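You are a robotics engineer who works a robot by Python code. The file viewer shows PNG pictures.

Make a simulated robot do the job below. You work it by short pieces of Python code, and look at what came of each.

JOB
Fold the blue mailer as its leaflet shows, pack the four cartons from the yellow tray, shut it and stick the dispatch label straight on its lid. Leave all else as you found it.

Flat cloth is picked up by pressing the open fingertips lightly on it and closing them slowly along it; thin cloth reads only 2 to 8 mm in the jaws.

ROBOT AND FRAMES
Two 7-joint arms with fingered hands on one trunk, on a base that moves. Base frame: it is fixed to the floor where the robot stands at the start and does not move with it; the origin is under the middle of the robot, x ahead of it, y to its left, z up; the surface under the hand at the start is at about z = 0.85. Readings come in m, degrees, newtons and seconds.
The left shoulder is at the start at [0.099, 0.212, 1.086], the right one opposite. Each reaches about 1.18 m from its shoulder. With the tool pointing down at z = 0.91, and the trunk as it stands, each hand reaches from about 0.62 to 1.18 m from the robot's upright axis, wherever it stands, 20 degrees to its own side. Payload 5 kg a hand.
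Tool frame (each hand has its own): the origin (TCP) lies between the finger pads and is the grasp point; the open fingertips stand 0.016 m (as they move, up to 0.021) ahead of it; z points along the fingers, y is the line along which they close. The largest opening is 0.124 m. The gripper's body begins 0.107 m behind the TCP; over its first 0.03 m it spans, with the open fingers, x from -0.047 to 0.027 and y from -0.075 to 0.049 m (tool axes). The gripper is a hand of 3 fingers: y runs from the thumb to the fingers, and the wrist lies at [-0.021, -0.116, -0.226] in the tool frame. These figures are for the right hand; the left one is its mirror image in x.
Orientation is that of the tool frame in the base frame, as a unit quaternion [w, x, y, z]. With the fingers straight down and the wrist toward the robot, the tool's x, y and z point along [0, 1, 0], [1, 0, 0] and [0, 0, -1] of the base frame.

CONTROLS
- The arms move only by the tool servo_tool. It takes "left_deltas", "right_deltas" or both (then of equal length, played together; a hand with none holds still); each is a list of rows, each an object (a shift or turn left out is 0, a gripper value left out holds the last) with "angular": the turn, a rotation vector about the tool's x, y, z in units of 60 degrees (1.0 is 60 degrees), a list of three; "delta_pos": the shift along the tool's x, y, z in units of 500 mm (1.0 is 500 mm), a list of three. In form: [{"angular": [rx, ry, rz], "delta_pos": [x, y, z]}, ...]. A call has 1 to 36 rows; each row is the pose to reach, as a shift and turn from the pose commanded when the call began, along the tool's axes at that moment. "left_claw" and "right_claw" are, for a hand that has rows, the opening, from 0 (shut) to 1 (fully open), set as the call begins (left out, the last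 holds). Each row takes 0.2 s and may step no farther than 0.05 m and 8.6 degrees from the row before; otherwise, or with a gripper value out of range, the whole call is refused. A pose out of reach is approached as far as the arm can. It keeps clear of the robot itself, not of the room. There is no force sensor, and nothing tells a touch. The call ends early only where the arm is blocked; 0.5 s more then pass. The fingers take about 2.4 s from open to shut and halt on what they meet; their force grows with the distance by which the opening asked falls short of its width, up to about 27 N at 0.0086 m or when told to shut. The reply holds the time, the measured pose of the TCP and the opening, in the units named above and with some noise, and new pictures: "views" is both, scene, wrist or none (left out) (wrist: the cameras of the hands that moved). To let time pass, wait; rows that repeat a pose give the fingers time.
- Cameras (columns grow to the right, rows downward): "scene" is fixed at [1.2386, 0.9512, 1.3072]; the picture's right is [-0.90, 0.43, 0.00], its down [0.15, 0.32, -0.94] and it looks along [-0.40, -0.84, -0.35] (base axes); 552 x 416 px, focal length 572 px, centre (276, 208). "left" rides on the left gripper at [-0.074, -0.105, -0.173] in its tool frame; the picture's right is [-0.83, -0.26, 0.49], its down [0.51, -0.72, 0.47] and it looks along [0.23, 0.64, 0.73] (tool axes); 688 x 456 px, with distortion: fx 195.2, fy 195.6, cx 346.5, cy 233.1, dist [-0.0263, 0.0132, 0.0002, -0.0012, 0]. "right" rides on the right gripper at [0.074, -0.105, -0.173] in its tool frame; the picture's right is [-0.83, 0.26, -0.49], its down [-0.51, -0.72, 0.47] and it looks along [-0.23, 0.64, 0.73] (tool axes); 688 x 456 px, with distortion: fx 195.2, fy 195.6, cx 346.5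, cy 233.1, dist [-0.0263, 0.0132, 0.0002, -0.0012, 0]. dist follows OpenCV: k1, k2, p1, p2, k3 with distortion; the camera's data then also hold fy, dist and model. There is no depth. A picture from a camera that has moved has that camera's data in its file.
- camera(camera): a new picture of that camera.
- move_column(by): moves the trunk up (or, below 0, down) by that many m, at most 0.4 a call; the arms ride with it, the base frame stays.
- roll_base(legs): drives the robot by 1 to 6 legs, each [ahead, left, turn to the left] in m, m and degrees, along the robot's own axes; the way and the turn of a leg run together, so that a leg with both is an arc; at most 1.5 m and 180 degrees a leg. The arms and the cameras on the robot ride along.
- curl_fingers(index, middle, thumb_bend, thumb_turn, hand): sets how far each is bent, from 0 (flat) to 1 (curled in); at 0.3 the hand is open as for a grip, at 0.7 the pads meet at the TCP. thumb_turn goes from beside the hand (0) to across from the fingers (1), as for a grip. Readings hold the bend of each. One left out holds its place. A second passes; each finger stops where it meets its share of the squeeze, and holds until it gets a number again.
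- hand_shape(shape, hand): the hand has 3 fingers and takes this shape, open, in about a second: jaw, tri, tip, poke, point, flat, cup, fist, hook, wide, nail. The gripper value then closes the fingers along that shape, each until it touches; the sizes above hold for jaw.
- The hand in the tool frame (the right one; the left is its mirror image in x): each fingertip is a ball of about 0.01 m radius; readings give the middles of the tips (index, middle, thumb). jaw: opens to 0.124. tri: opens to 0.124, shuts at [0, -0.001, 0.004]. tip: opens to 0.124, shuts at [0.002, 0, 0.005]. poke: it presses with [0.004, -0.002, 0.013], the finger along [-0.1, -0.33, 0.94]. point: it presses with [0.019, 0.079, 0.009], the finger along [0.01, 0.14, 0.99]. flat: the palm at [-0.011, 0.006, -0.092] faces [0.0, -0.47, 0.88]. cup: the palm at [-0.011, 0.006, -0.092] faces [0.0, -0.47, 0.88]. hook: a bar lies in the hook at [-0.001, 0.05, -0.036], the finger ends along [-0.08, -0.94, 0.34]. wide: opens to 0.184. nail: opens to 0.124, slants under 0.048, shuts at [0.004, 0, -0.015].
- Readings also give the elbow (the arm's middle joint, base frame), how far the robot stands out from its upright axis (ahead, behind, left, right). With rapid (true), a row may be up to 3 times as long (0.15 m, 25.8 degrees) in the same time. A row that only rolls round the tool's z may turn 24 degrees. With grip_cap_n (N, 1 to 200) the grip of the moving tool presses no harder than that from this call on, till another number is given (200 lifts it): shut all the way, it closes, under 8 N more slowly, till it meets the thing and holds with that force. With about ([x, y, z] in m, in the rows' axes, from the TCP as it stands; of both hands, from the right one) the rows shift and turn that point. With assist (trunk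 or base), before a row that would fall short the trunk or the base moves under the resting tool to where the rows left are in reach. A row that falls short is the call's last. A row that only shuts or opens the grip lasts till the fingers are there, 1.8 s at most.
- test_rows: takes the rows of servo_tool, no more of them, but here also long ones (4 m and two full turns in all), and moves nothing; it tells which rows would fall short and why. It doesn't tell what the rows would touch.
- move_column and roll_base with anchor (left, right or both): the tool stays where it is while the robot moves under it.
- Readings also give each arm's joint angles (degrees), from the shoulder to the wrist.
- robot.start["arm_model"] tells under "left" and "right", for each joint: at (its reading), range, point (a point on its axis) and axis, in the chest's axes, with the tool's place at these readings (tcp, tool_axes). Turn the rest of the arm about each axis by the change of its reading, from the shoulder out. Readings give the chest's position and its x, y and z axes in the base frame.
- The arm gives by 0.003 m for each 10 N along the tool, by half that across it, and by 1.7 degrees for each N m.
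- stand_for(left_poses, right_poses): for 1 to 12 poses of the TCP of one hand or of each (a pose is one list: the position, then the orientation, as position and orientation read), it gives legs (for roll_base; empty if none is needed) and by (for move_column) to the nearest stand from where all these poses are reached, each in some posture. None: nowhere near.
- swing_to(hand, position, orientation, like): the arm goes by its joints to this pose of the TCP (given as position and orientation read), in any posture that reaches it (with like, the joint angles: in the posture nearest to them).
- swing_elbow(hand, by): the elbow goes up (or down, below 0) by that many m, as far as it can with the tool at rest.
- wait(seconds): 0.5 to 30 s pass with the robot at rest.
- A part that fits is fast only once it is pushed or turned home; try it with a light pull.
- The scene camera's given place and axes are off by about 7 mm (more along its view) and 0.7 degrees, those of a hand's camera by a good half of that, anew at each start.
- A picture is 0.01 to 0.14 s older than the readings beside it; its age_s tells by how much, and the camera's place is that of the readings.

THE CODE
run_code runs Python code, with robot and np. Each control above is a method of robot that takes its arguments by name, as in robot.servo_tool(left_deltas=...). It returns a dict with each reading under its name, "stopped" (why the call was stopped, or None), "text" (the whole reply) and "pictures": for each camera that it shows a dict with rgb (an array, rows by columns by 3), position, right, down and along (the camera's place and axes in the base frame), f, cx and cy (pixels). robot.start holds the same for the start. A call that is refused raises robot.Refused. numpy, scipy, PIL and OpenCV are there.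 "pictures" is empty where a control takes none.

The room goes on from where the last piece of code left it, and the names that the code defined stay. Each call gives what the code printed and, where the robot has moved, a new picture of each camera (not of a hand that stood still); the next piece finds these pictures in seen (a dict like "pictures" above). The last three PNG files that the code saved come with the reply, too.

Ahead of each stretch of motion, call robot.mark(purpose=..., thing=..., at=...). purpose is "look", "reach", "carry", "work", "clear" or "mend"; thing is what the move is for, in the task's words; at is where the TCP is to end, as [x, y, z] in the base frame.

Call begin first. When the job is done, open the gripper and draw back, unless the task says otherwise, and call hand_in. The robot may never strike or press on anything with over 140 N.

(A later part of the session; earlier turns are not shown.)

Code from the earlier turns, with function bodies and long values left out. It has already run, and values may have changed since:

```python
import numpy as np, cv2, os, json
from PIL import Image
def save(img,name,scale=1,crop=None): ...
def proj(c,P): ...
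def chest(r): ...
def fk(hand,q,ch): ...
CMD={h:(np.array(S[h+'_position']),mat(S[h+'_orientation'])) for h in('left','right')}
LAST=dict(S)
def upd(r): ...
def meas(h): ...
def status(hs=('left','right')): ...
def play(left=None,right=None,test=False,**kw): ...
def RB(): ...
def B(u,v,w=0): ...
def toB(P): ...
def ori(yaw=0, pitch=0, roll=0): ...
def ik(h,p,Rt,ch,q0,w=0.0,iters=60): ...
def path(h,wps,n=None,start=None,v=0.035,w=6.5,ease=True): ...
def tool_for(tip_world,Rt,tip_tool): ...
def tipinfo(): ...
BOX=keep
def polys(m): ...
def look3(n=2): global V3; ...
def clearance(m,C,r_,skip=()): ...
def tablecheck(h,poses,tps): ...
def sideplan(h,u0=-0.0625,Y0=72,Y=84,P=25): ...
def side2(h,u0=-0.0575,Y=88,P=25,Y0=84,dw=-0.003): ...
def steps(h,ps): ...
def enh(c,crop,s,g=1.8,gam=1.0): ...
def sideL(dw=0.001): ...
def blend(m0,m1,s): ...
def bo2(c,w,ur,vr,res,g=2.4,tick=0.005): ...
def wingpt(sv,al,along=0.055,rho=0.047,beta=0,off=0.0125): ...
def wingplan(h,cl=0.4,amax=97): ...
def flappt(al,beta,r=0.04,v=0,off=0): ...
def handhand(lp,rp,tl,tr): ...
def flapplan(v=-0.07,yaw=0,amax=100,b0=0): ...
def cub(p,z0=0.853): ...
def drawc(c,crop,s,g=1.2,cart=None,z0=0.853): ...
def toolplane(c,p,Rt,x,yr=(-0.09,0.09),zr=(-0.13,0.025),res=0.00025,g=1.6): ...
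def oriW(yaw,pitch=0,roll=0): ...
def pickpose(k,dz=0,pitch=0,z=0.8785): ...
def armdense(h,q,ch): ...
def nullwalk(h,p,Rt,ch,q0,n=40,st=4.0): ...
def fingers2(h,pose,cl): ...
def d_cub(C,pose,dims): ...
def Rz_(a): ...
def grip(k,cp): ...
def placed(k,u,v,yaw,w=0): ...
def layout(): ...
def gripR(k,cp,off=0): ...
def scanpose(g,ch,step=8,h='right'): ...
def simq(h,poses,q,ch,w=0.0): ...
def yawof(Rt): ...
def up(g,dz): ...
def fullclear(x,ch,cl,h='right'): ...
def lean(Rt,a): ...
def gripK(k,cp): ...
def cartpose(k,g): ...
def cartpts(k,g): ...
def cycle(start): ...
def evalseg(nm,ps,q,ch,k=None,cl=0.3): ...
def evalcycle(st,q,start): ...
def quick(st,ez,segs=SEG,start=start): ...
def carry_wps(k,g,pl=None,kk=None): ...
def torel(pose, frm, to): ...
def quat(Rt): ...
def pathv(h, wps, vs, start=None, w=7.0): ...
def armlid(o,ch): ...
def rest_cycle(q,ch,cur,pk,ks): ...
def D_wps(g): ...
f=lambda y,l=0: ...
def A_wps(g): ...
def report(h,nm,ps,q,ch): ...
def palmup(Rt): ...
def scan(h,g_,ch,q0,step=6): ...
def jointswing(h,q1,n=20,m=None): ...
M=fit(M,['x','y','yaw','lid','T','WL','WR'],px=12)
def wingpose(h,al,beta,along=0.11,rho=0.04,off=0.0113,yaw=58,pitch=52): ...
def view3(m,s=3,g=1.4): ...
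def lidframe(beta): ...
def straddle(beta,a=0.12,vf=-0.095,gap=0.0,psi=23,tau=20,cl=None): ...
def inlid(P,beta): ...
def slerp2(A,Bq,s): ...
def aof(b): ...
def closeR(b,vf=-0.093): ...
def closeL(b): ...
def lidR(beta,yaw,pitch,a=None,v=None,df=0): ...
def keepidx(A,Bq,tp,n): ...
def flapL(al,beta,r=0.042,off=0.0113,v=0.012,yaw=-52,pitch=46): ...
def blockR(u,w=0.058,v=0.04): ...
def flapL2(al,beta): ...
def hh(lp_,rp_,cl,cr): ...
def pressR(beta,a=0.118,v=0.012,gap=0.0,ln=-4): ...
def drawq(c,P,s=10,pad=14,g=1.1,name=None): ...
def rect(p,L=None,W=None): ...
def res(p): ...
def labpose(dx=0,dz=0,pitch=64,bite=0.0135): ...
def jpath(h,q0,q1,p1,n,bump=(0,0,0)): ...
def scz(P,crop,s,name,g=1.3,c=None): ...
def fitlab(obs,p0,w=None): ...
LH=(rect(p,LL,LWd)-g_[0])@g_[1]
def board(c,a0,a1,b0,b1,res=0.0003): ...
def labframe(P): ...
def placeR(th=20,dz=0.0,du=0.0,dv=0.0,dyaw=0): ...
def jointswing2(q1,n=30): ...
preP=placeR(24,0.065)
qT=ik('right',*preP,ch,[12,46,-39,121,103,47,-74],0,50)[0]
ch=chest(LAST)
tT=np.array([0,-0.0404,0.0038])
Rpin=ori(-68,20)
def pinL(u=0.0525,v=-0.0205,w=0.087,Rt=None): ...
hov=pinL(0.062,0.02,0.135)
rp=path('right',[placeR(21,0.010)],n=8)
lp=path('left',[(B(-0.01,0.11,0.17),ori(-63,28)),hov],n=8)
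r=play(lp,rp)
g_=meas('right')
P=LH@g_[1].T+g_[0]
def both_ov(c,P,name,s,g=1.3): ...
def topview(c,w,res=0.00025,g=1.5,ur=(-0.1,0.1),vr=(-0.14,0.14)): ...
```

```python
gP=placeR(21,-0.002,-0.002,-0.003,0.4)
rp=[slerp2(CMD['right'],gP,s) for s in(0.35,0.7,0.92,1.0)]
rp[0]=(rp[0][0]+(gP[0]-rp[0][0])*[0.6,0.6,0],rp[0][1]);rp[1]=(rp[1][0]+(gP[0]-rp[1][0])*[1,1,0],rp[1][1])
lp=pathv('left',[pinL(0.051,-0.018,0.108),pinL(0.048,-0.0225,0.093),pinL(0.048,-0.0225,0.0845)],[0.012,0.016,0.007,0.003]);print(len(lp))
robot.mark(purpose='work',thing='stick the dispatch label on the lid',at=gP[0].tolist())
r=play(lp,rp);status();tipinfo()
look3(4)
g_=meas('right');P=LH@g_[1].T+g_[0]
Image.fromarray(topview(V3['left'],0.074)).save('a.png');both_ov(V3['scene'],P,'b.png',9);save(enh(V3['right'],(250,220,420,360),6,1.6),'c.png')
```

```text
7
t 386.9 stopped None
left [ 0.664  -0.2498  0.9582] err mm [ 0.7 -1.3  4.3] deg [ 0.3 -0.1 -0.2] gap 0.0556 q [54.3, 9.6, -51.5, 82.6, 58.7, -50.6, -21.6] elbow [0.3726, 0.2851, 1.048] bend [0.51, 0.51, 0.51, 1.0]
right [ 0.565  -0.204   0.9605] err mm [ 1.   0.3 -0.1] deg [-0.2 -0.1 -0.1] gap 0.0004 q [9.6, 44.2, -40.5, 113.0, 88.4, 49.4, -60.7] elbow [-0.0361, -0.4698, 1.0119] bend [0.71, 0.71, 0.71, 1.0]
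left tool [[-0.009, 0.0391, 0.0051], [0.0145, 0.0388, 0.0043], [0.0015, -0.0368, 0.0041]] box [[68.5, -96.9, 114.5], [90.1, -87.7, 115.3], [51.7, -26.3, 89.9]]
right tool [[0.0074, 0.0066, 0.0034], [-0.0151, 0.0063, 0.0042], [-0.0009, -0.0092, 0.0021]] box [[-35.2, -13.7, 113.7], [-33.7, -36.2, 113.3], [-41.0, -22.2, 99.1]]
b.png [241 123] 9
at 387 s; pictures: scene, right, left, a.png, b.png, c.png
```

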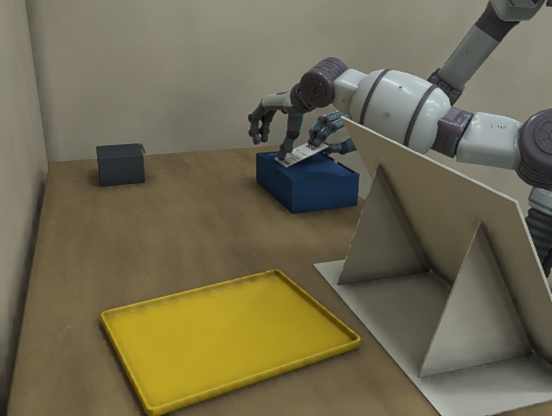

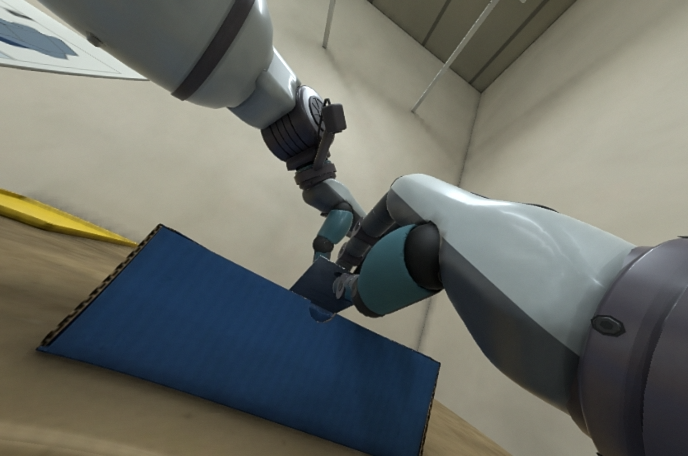

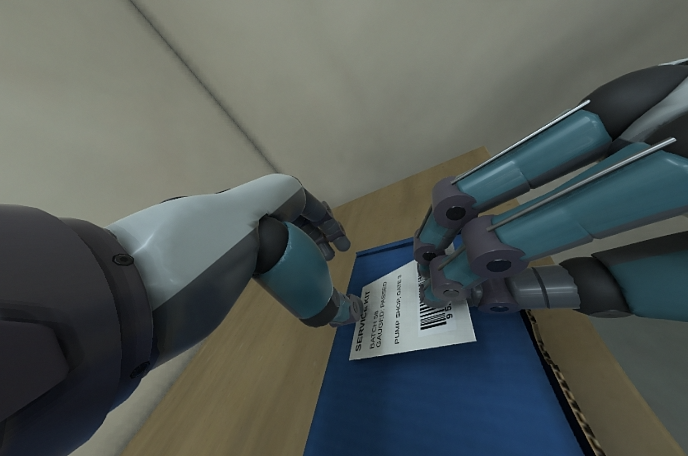

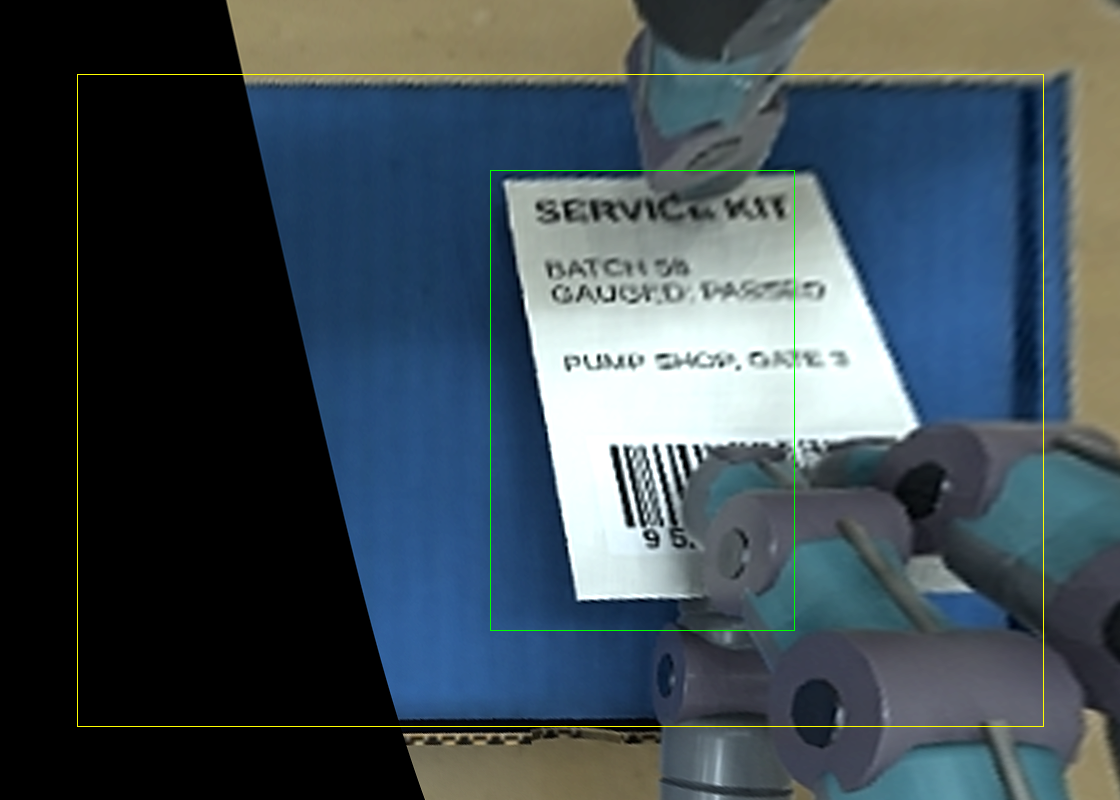

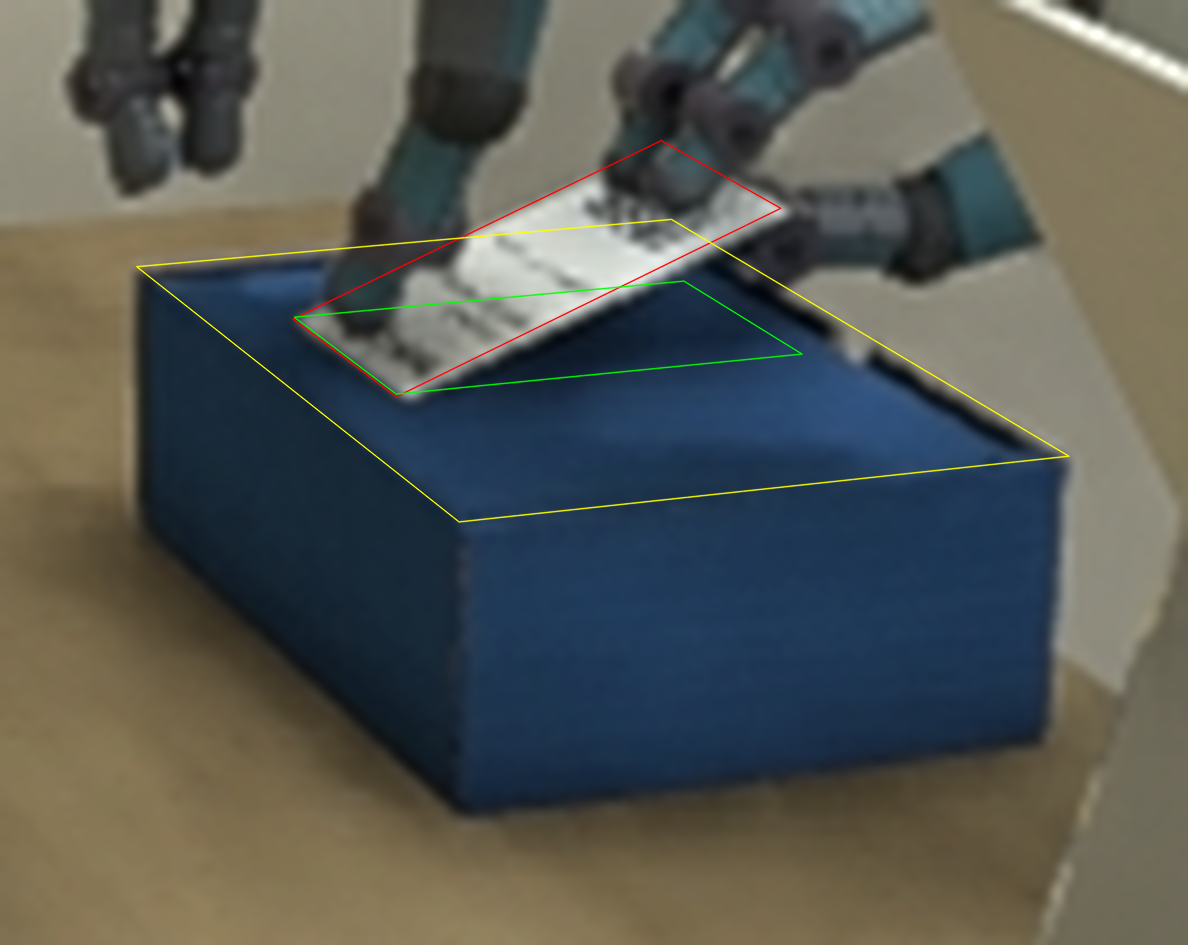

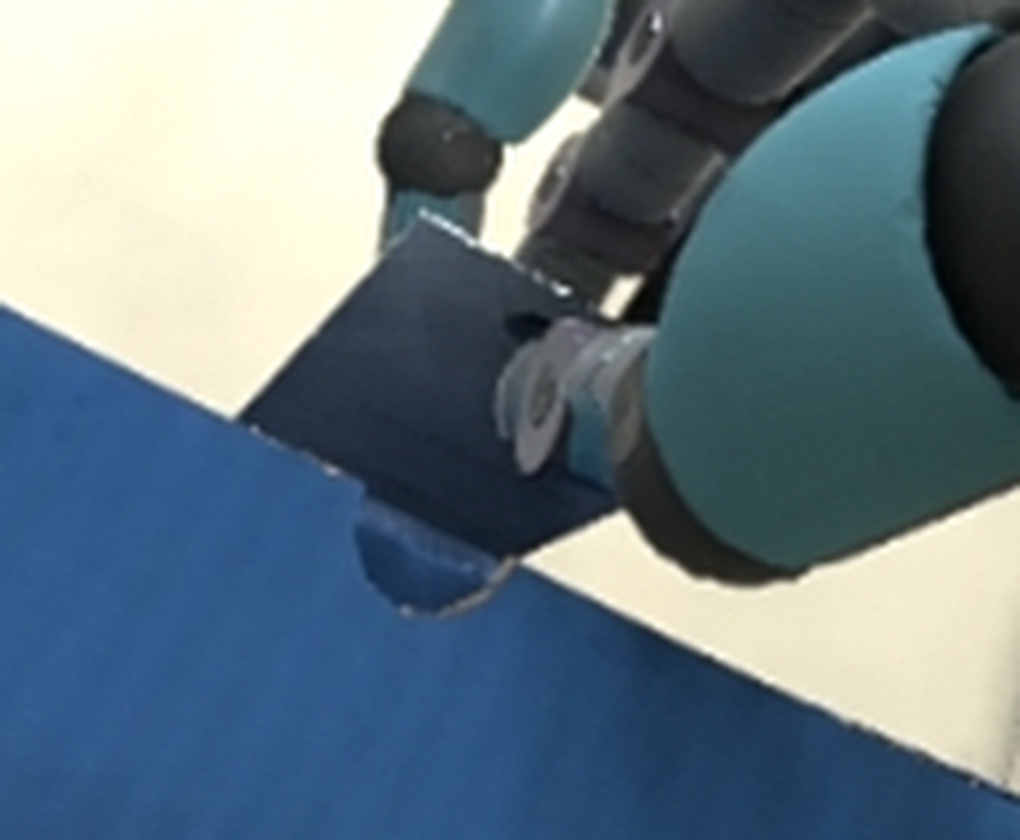

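```python
piv=B(0.052,-0.0235,0.075);Rz1=Rz_(-0.9)
g1=(piv+Rz1@(CMD['right'][0]-piv),Rz1@CMD['right'][1])
r=play(None,[g1])
rp=[(g1[0]+RB()@[du,0,dw],g1[1]) for du,dw in((0,0.0015),(0,0.003),(-0.004,0.003),(-0.012,0.003),(-0.022,0.003),(-0.036,0.005),(-0.055,0.012),(-0.07,0.025))]
o=report('right','out',rp,LAST['right_joint angles'],chest(LAST))
l0=CMD['left'];lp=[l0]*4+[(l0[0]+[0,0,-0.001*i],l0[1]) for i in(1,2,2,2)]
r=play(lp,rp,right_claw=0.11);status();tipinfo()
look3(4)
Image.fromarray(topview(V3['left'],0.074)).save('a.png');both_ov(V3['scene'],np.zeros((4,3))+B(0,0,0.07),'b.png',9);save(enh(V3['right'],(150,200,450,400),4,1.6),'c.png')
```

```text
right out 8 mg 22 err 0.0 easel 0.362 wall 0.22 table 0.095 [  2.  48. -40. 122.  89.  54. -65.] [-0.08 -0.49  1.03] dq 3.0
t 390.5 stopped None
left [ 0.6604 -0.2489  0.9551] err mm [-2.9 -0.4  3.2] deg [0.2 0.4 0. ] gap 0.0564 q [54.0, 9.7, -51.5, 82.7, 58.5, -50.5, -21.3] elbow [0.3701, 0.2854, 1.0426] bend [0.51, 0.51, 0.52, 1.0]
right [ 0.4944 -0.196   0.9864] err mm [-0.   0.4  0.8] deg [-0.2 -0.   0.1] gap 0.0127 q [2.0, 47.8, -39.4, 122.5, 89.1, 53.6, -65.4] elbow [-0.0867, -0.4888, 1.03] bend [0.66, 0.66, 0.66, 1.0]
left tool [[-0.0085, 0.0382, 0.0048], [0.0145, 0.0388, 0.0043], [0.0011, -0.0392, 0.0041]] box [[65.2, -95.2, 111.5], [86.7, -86.9, 112.1], [46.5, -23.9, 86.0]]
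right tool [[0.0078, 0.0154, 0.0052], [-0.0157, 0.0167, 0.0044], [-0.0005, -0.018, 0.004]] box [[-101.8, -11.8, 147.5], [-101.6, -35.3, 149.0], [-112.9, -20.4, 116.0]]
b.png [241 132] 9
at 390 s; pictures: scene, right, left, a.png, b.png, c.png
```

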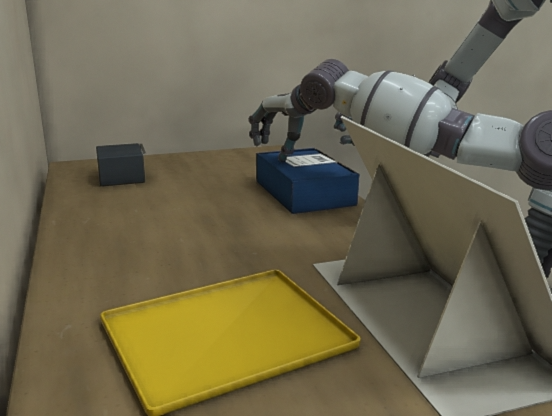

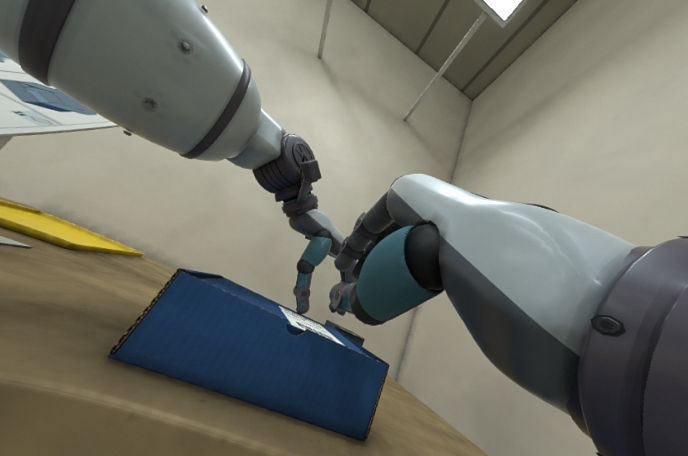

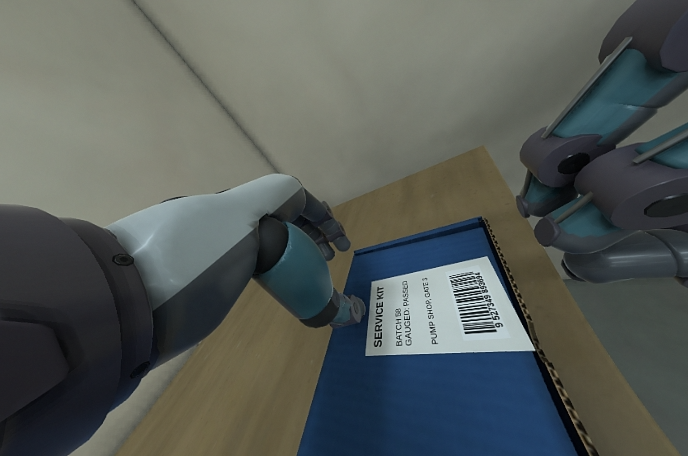

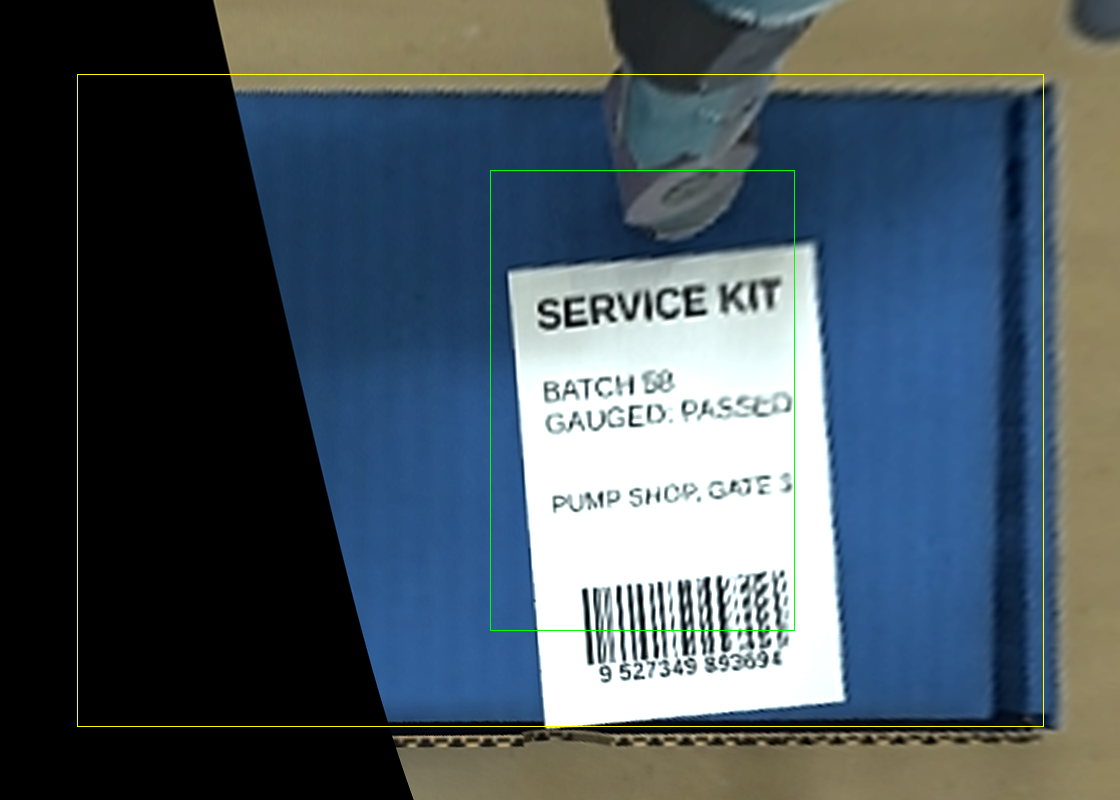

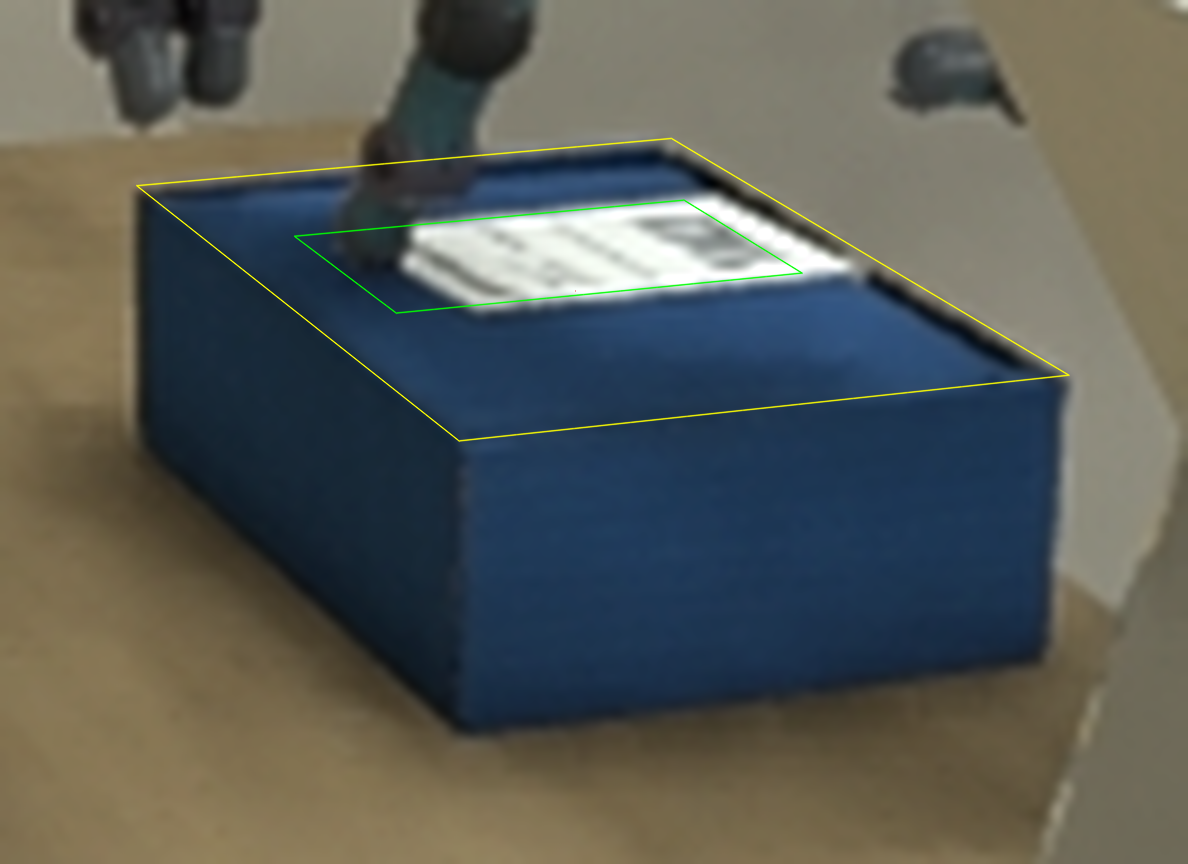

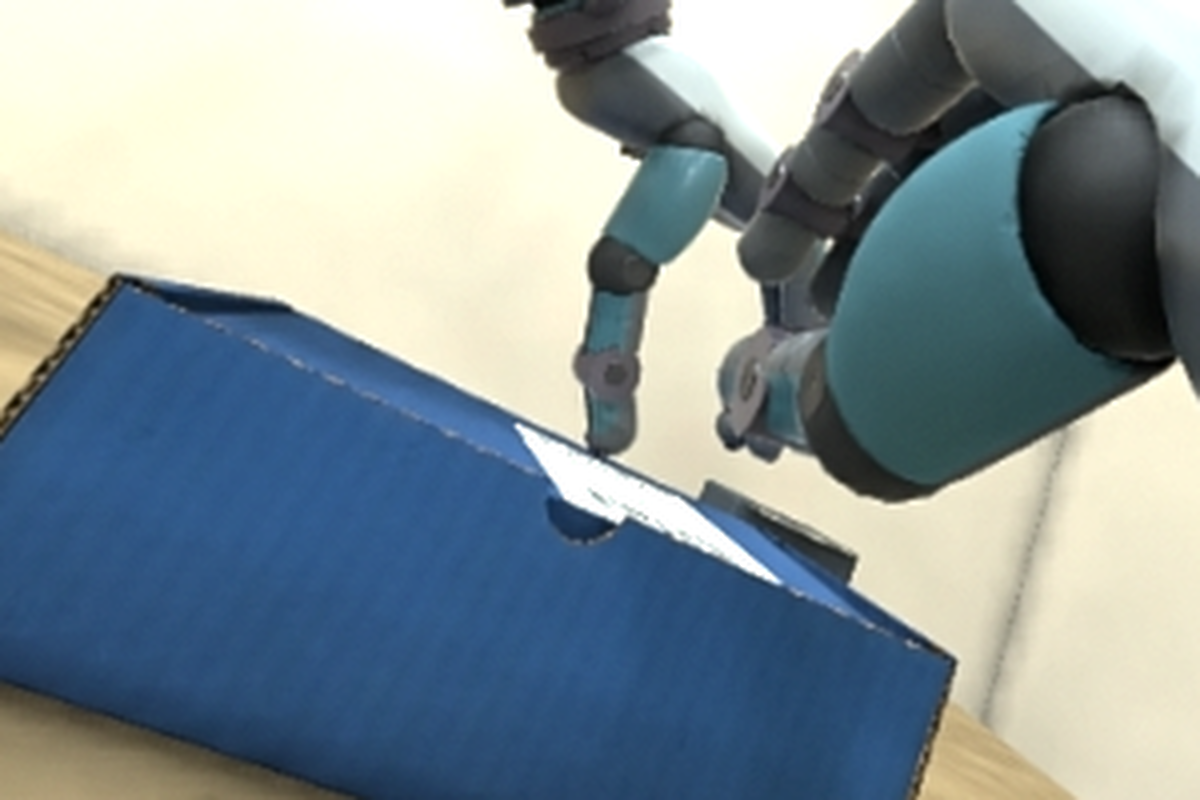

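```python
LT3=V3['left']
robot.mark(purpose='mend',thing='dispatch label lying askew on the lid',at=B(-0.09,-0.08,0.04).tolist())
r=robot.curl_fingers(hand='right',index=0.3,middle=0.3,thumb_bend=0.1,thumb_turn=0.0);upd(r);status(['right']);tipinfo()
look3(2)
save(enh(V3['left'],(400,0,688,400),3,1.6),'a.png');save(enh(V3['right'],(150,100,560,420),3,1.4),'b.png')
```

```text
t 391.8 stopped None
right [ 0.4946 -0.196   0.9864] err mm [0.2 0.4 0.8] deg [-0.2 -0.   0.1] gap 0.1027 q [2.0, 47.8, -39.4, 122.5, 89.1, 53.6, -65.4] elbow [-0.0807, -0.4892, 1.0295] bend [0.46, 0.48, 0.3, 0.9]
left tool [[-0.0085, 0.0382, 0.0048], [0.0145, 0.0388, 0.0043], [-0.0002, -0.0396, 0.0032]] box [[65.7, -95.4, 111.4], [87.2, -87.1, 112.1], [45.6, -23.9, 86.6]]
right tool [[0.0072, 0.0438, 0.0083], [-0.0149, 0.0412, 0.0104], [0.0132, -0.0734, 0.0018]] box [[-89.9, -12.1, 173.6], [-88.2, -34.1, 170.5], [-132.1, -7.3, 63.9]]
at 392 s; pictures: scene, right, a.png, b.png
```

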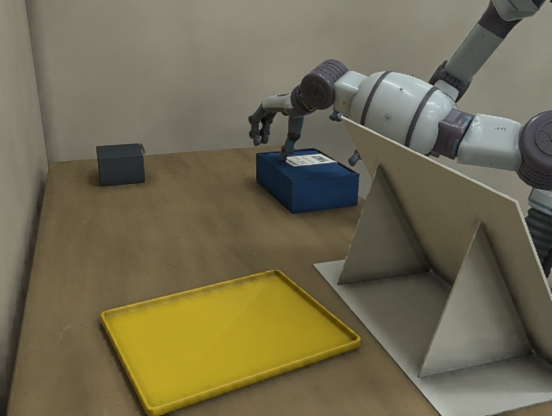

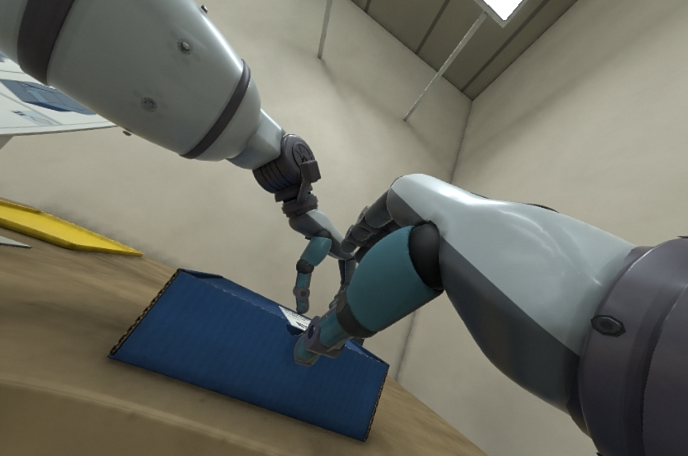

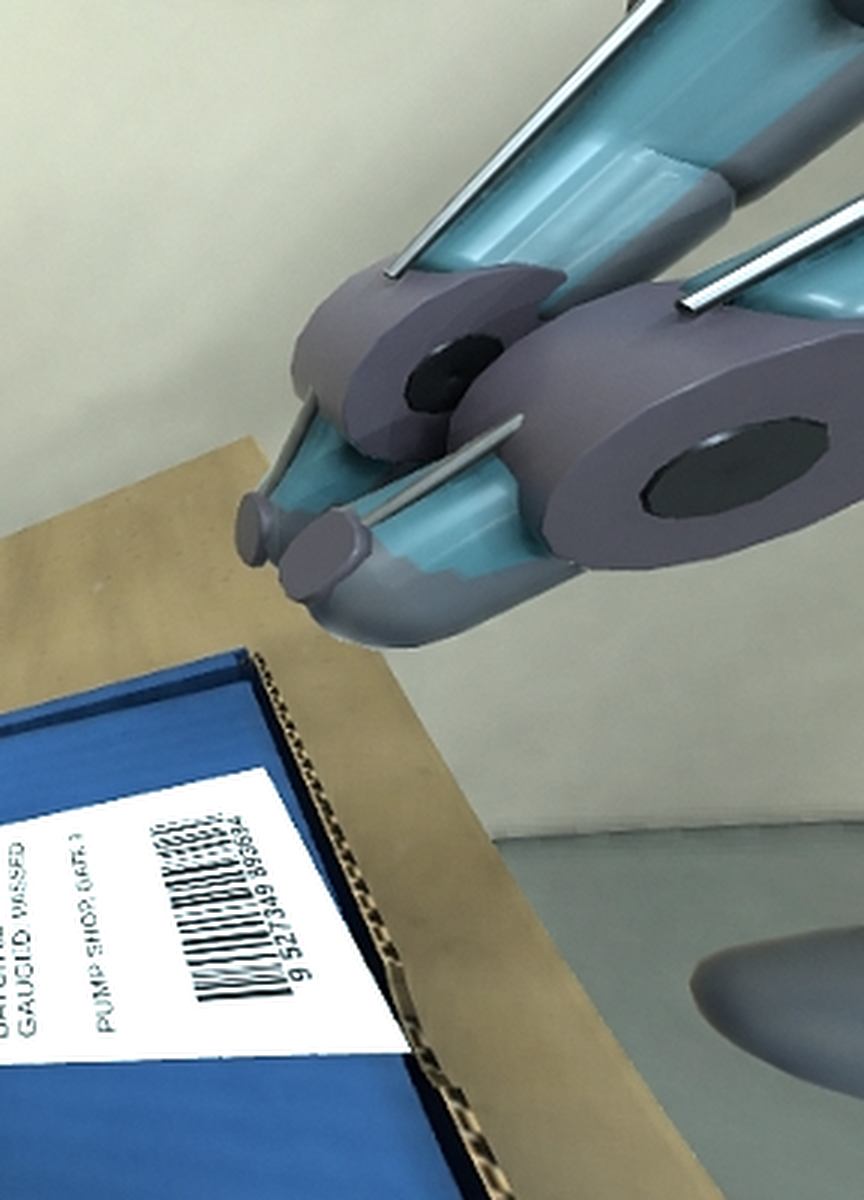

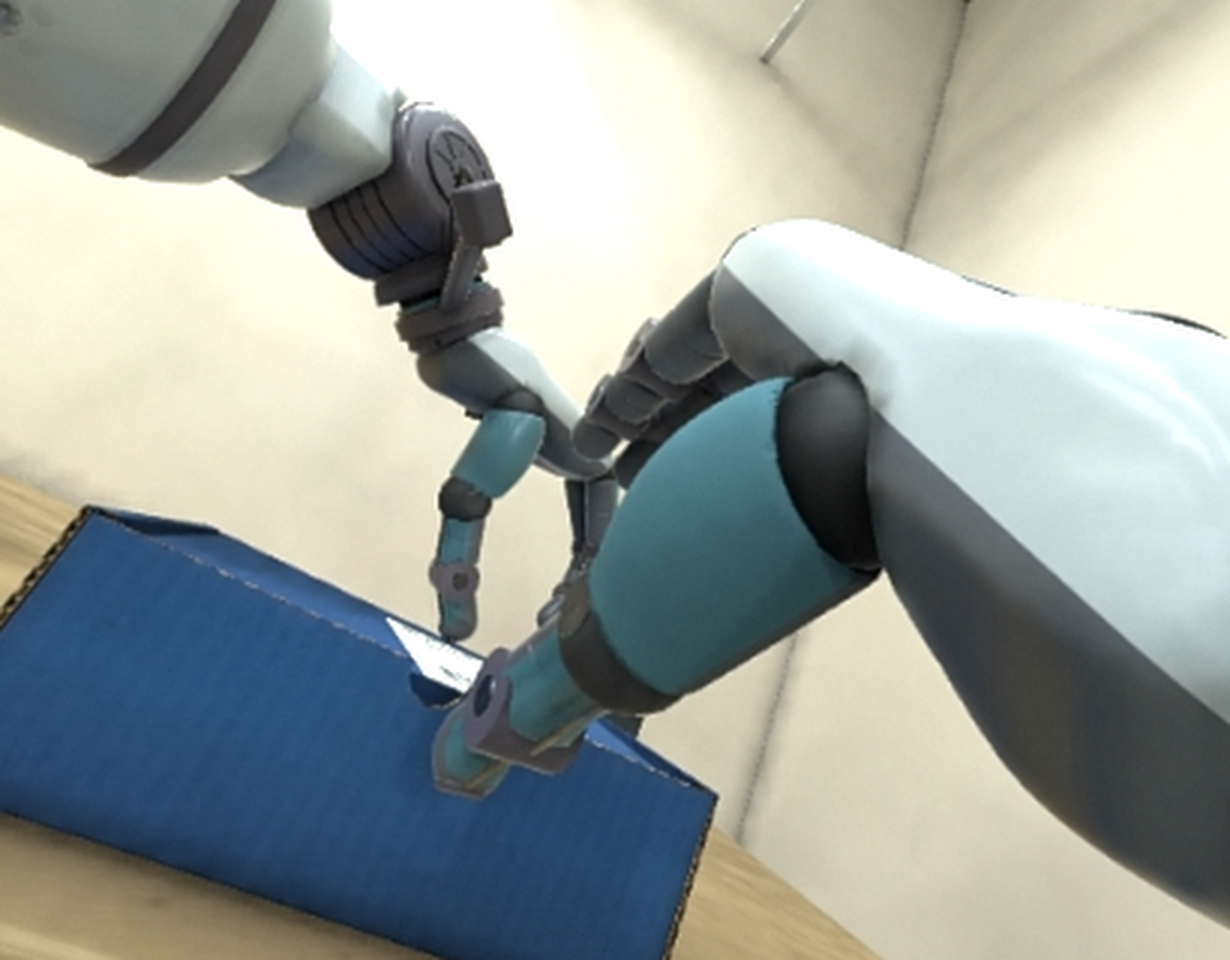

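```python
r=robot.camera(camera='left');upd(r);status(['right']);tipinfo()
look3(2)
save(enh(V3['left'],(300,0,688,456),2,1.6),'a.png');save(enh(V3['right'],(100,50,600,456),2,1.4),'b.png')
```

```text
t 391.8 stopped None
right [ 0.4946 -0.196   0.9864] err mm [0.2 0.4 0.8] deg [-0.2 -0.   0.1] gap 0.1027 q [2.0, 47.8, -39.4, 122.5, 89.1, 53.6, -65.4] elbow [-0.0807, -0.4892, 1.0295] bend [0.46, 0.48, 0.3, 0.9]
left tool [[-0.0085, 0.0382, 0.0048], [0.0145, 0.0388, 0.0043], [-0.0002, -0.0396, 0.0032]] box [[65.7, -95.4, 111.4], [87.2, -87.1, 112.1], [45.6, -23.9, 86.6]]
right tool [[0.0072, 0.0438, 0.0083], [-0.0149, 0.0412, 0.0104], [0.0132, -0.0734, 0.0018]] box [[-89.9, -12.1, 173.6], [-88.2, -34.1, 170.5], [-132.1, -7.3, 63.9]]
at 392 s; pictures: a.png, b.png
```

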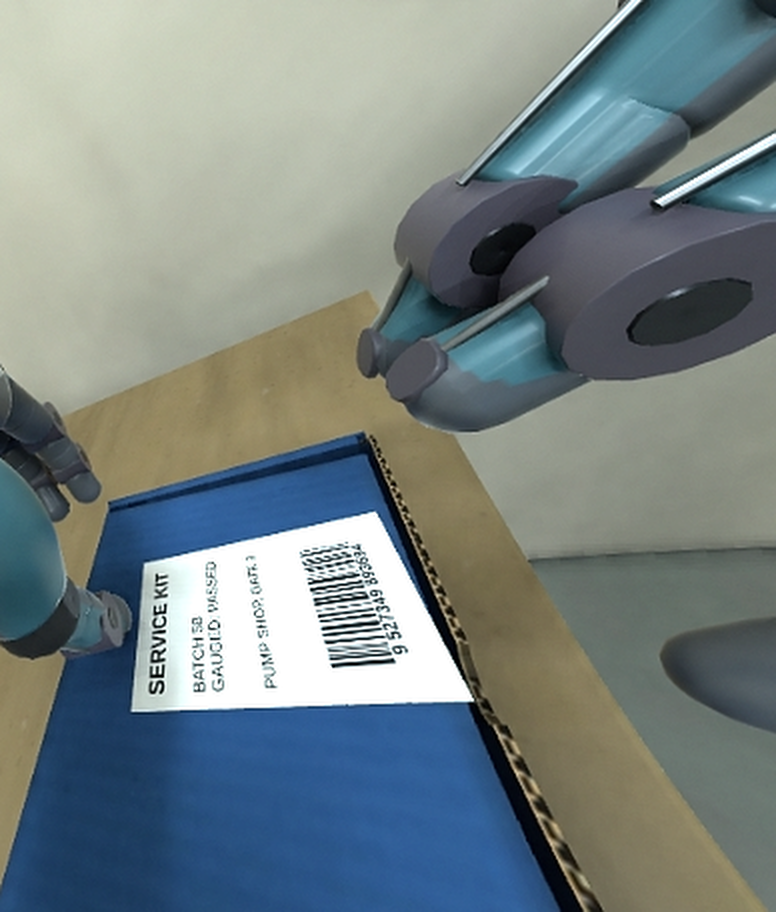

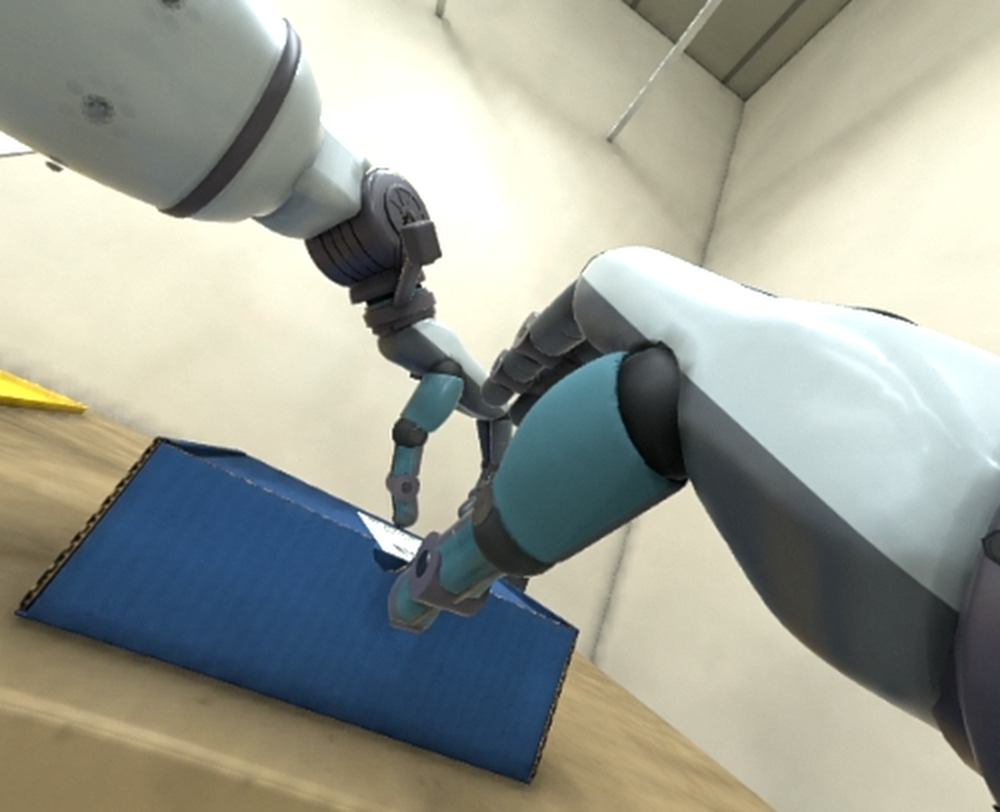

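```python
print(r.keys());print(r['text'][:1500])
r=robot.wait(seconds=0.5);upd(r);status(['right']);tipinfo()
```

```text
dict_keys(['stopped', 'text', 'taken', 'pictures'])
taken
t 392.3 stopped None
right [ 0.4945 -0.1961  0.986 ] err mm [0.1 0.3 0.4] deg [-0.2 -0.   0.1] gap 0.134 q [2.0, 47.8, -39.5, 122.5, 89.1, 53.6, -65.4] elbow [-0.0805, -0.4855, 1.0301] bend [0.37, 0.42, 0.11, 0.87]
left tool [[-0.0085, 0.0382, 0.0048], [0.0145, 0.0388, 0.0043], [0.0, -0.0394, 0.004]] box [[66.9, -95.3, 112.2], [88.4, -87.1, 112.9], [47.2, -24.3, 86.7]]
right tool [[0.0077, 0.0578, 0.0068], [-0.0148, 0.0513, 0.0086], [0.0218, -0.091, -0.0061]] box [[-87.2, -11.6, 187.0], [-86.9, -34.1, 180.2], [-145.3, 0.9, 49.2]]
at 392 s; pictures: scene, right
```

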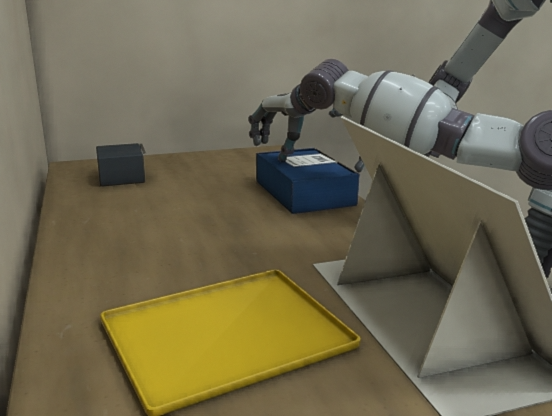

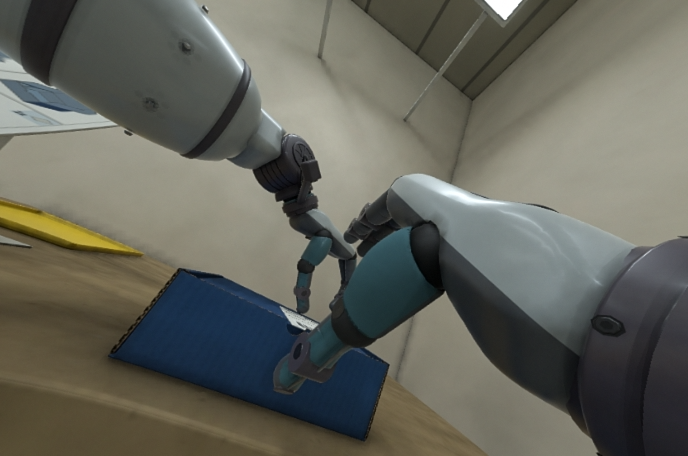

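```python
TI=np.array([0.009,0.071,0.004])
hv=tool_for(B(-0.062,-0.08,0.18),ori(0,64),TI)
rp=path('right',[hv],n=7);report('right','hv',rp,LAST['right_joint angles'],chest(LAST))
r=play(None,rp,grip_cap_n=200);status(['right']);tipinfo()
```

```text
right hv 7 mg 21 err 0.0 easel 0.411 wall 0.178 table 0.132 [  0.  55. -35. 123. 102.  51. -66.] [-0.09 -0.53  1.08] dq 2.0
t 394.2 stopped None
right [ 0.5034 -0.2657  0.9686] err mm [ 0.9  0.5 -1.3] deg [ 0.  -0.1  0.1] gap 0.1573 q [0.4, 55.2, -34.8, 123.0, 101.3, 51.1, -65.6] elbow [-0.0871, -0.5311, 1.0765] bend [0.3, 0.3, 0.26, 0.52]
left tool [[-0.0085, 0.0382, 0.0048], [0.0145, 0.0388, 0.0043], [0.0004, -0.0398, 0.0041]] box [[67.1, -95.6, 112.1], [88.5, -87.4, 112.7], [47.7, -24.0, 86.4]]
right tool [[0.009, 0.0709, 0.0047], [-0.0148, 0.0716, 0.0048], [0.0831, -0.0816, -0.0274]] box [[-60.7, -79.4, 178.4], [-60.3, -103.2, 178.9], [-156.2, -5.4, 55.2]]
at 394 s; pictures: scene, right
```

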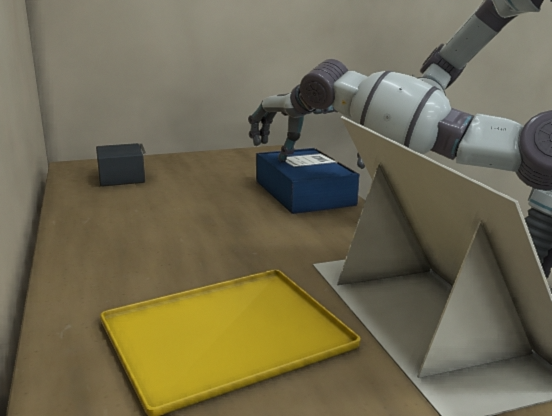

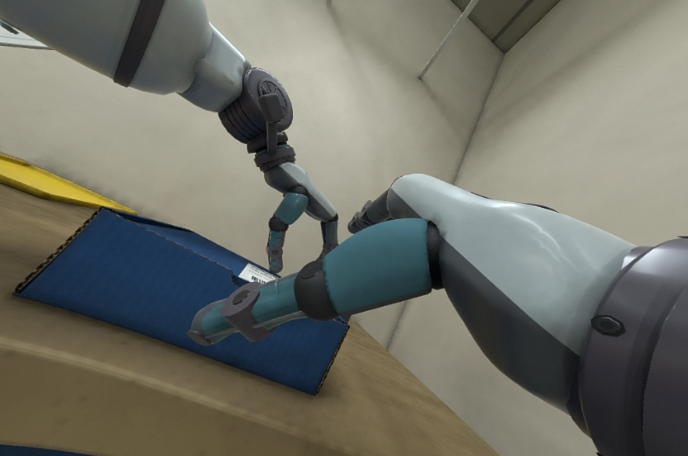

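```python
r=robot.wait(seconds=2.0);upd(r);status(['right']);tipinfo()
```

```text
t 396.2 stopped None
right [ 0.5032 -0.2657  0.9689] err mm [ 0.7  0.5 -1. ] deg [ 0.  -0.1  0.1] gap 0.1858 q [0.3, 55.2, -34.8, 123.0, 101.3, 51.1, -65.6] elbow [-0.0872, -0.5299, 1.0781] bend [0.3, 0.3, 0.1, 0.09]
left tool [[-0.0085, 0.0382, 0.0048], [0.0145, 0.0388, 0.0043], [-0.0004, -0.0401, 0.0035]] box [[67.1, -95.8, 111.9], [88.6, -87.6, 112.5], [46.8, -24.1, 86.5]]
right tool [[0.009, 0.0709, 0.0047], [-0.0148, 0.0716, 0.0048], [0.1292, -0.0617, -0.0877]] box [[-60.9, -79.4, 178.7], [-60.5, -103.2, 179.2], [-202.0, 40.7, 99.7]]
at 396 s; pictures: scene, right
```

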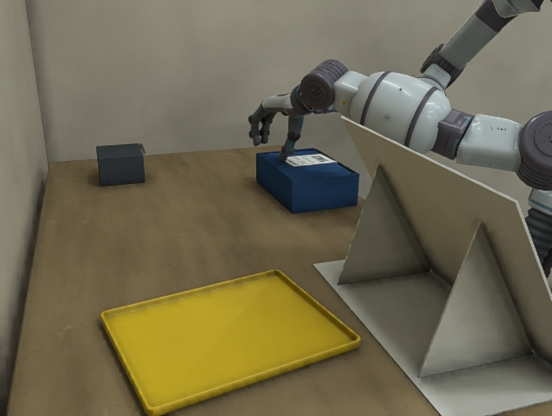

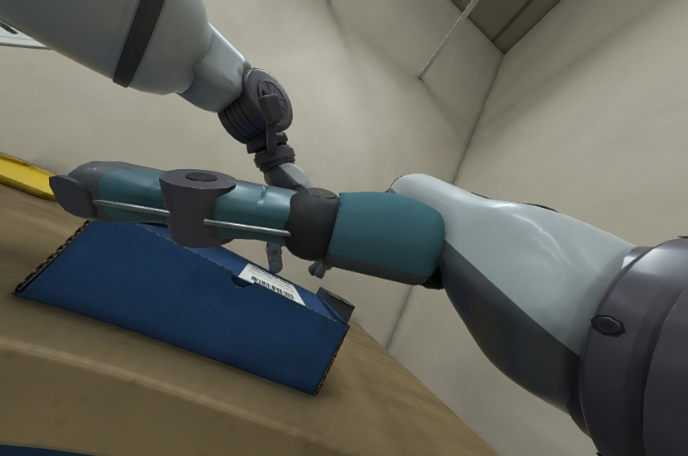

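```python
Rf=ori(0,64)
def fing(u,v,w,Rt=None): return tool_for(B(u,v,w),Rf if Rt is None else Rt,TI)
rp=pathv('right',[fing(-0.048,-0.080,0.105),fing(-0.045,-0.080,0.087)],[0.018,0.016,0.006])
o=report('right','dn',rp,LAST['right_joint angles'],chest(LAST))
r=play(None,rp,grip_cap_n=1);status(['right']);tipinfo()
look3(3);Image.fromarray(topview(V3['left'],0.073)).save('a.png');save(enh(V3['right'],(200,150,450,330),5,1.5),'b.png')
```

```text
right dn 7 mg 23 err 0.0 easel 0.434 wall 0.182 table 0.046 [  3.  49. -39. 110.  91.  50. -56.] [-0.08 -0.5   1.04] dq 2.0
t 398.1 stopped None
right [ 0.52   -0.2681  0.8771] err mm [ 0.6 -0.3  0.2] deg [ 0.  -0.1  0.1] gap 0.1883 q [3.2, 49.1, -39.5, 109.5, 90.2, 50.6, -55.0] elbow [-0.0747, -0.4921, 1.0377] bend [0.3, 0.3, 0.12, 0.13]
left tool [[-0.0085, 0.0382, 0.0048], [0.0145, 0.0388, 0.0043], [0.0005, -0.0397, 0.0043]] box [[67.1, -95.7, 112.5], [88.6, -87.5, 113.1], [47.9, -24.3, 86.4]]
right tool [[0.009, 0.0709, 0.0047], [-0.0148, 0.0716, 0.0048], [0.1314, -0.0549, -0.0982]] box [[-43.9, -80.3, 86.9], [-43.5, -104.1, 87.4], [-191.5, 42.0, 18.6]]
at 398 s; pictures: scene, right, a.png, b.png
```

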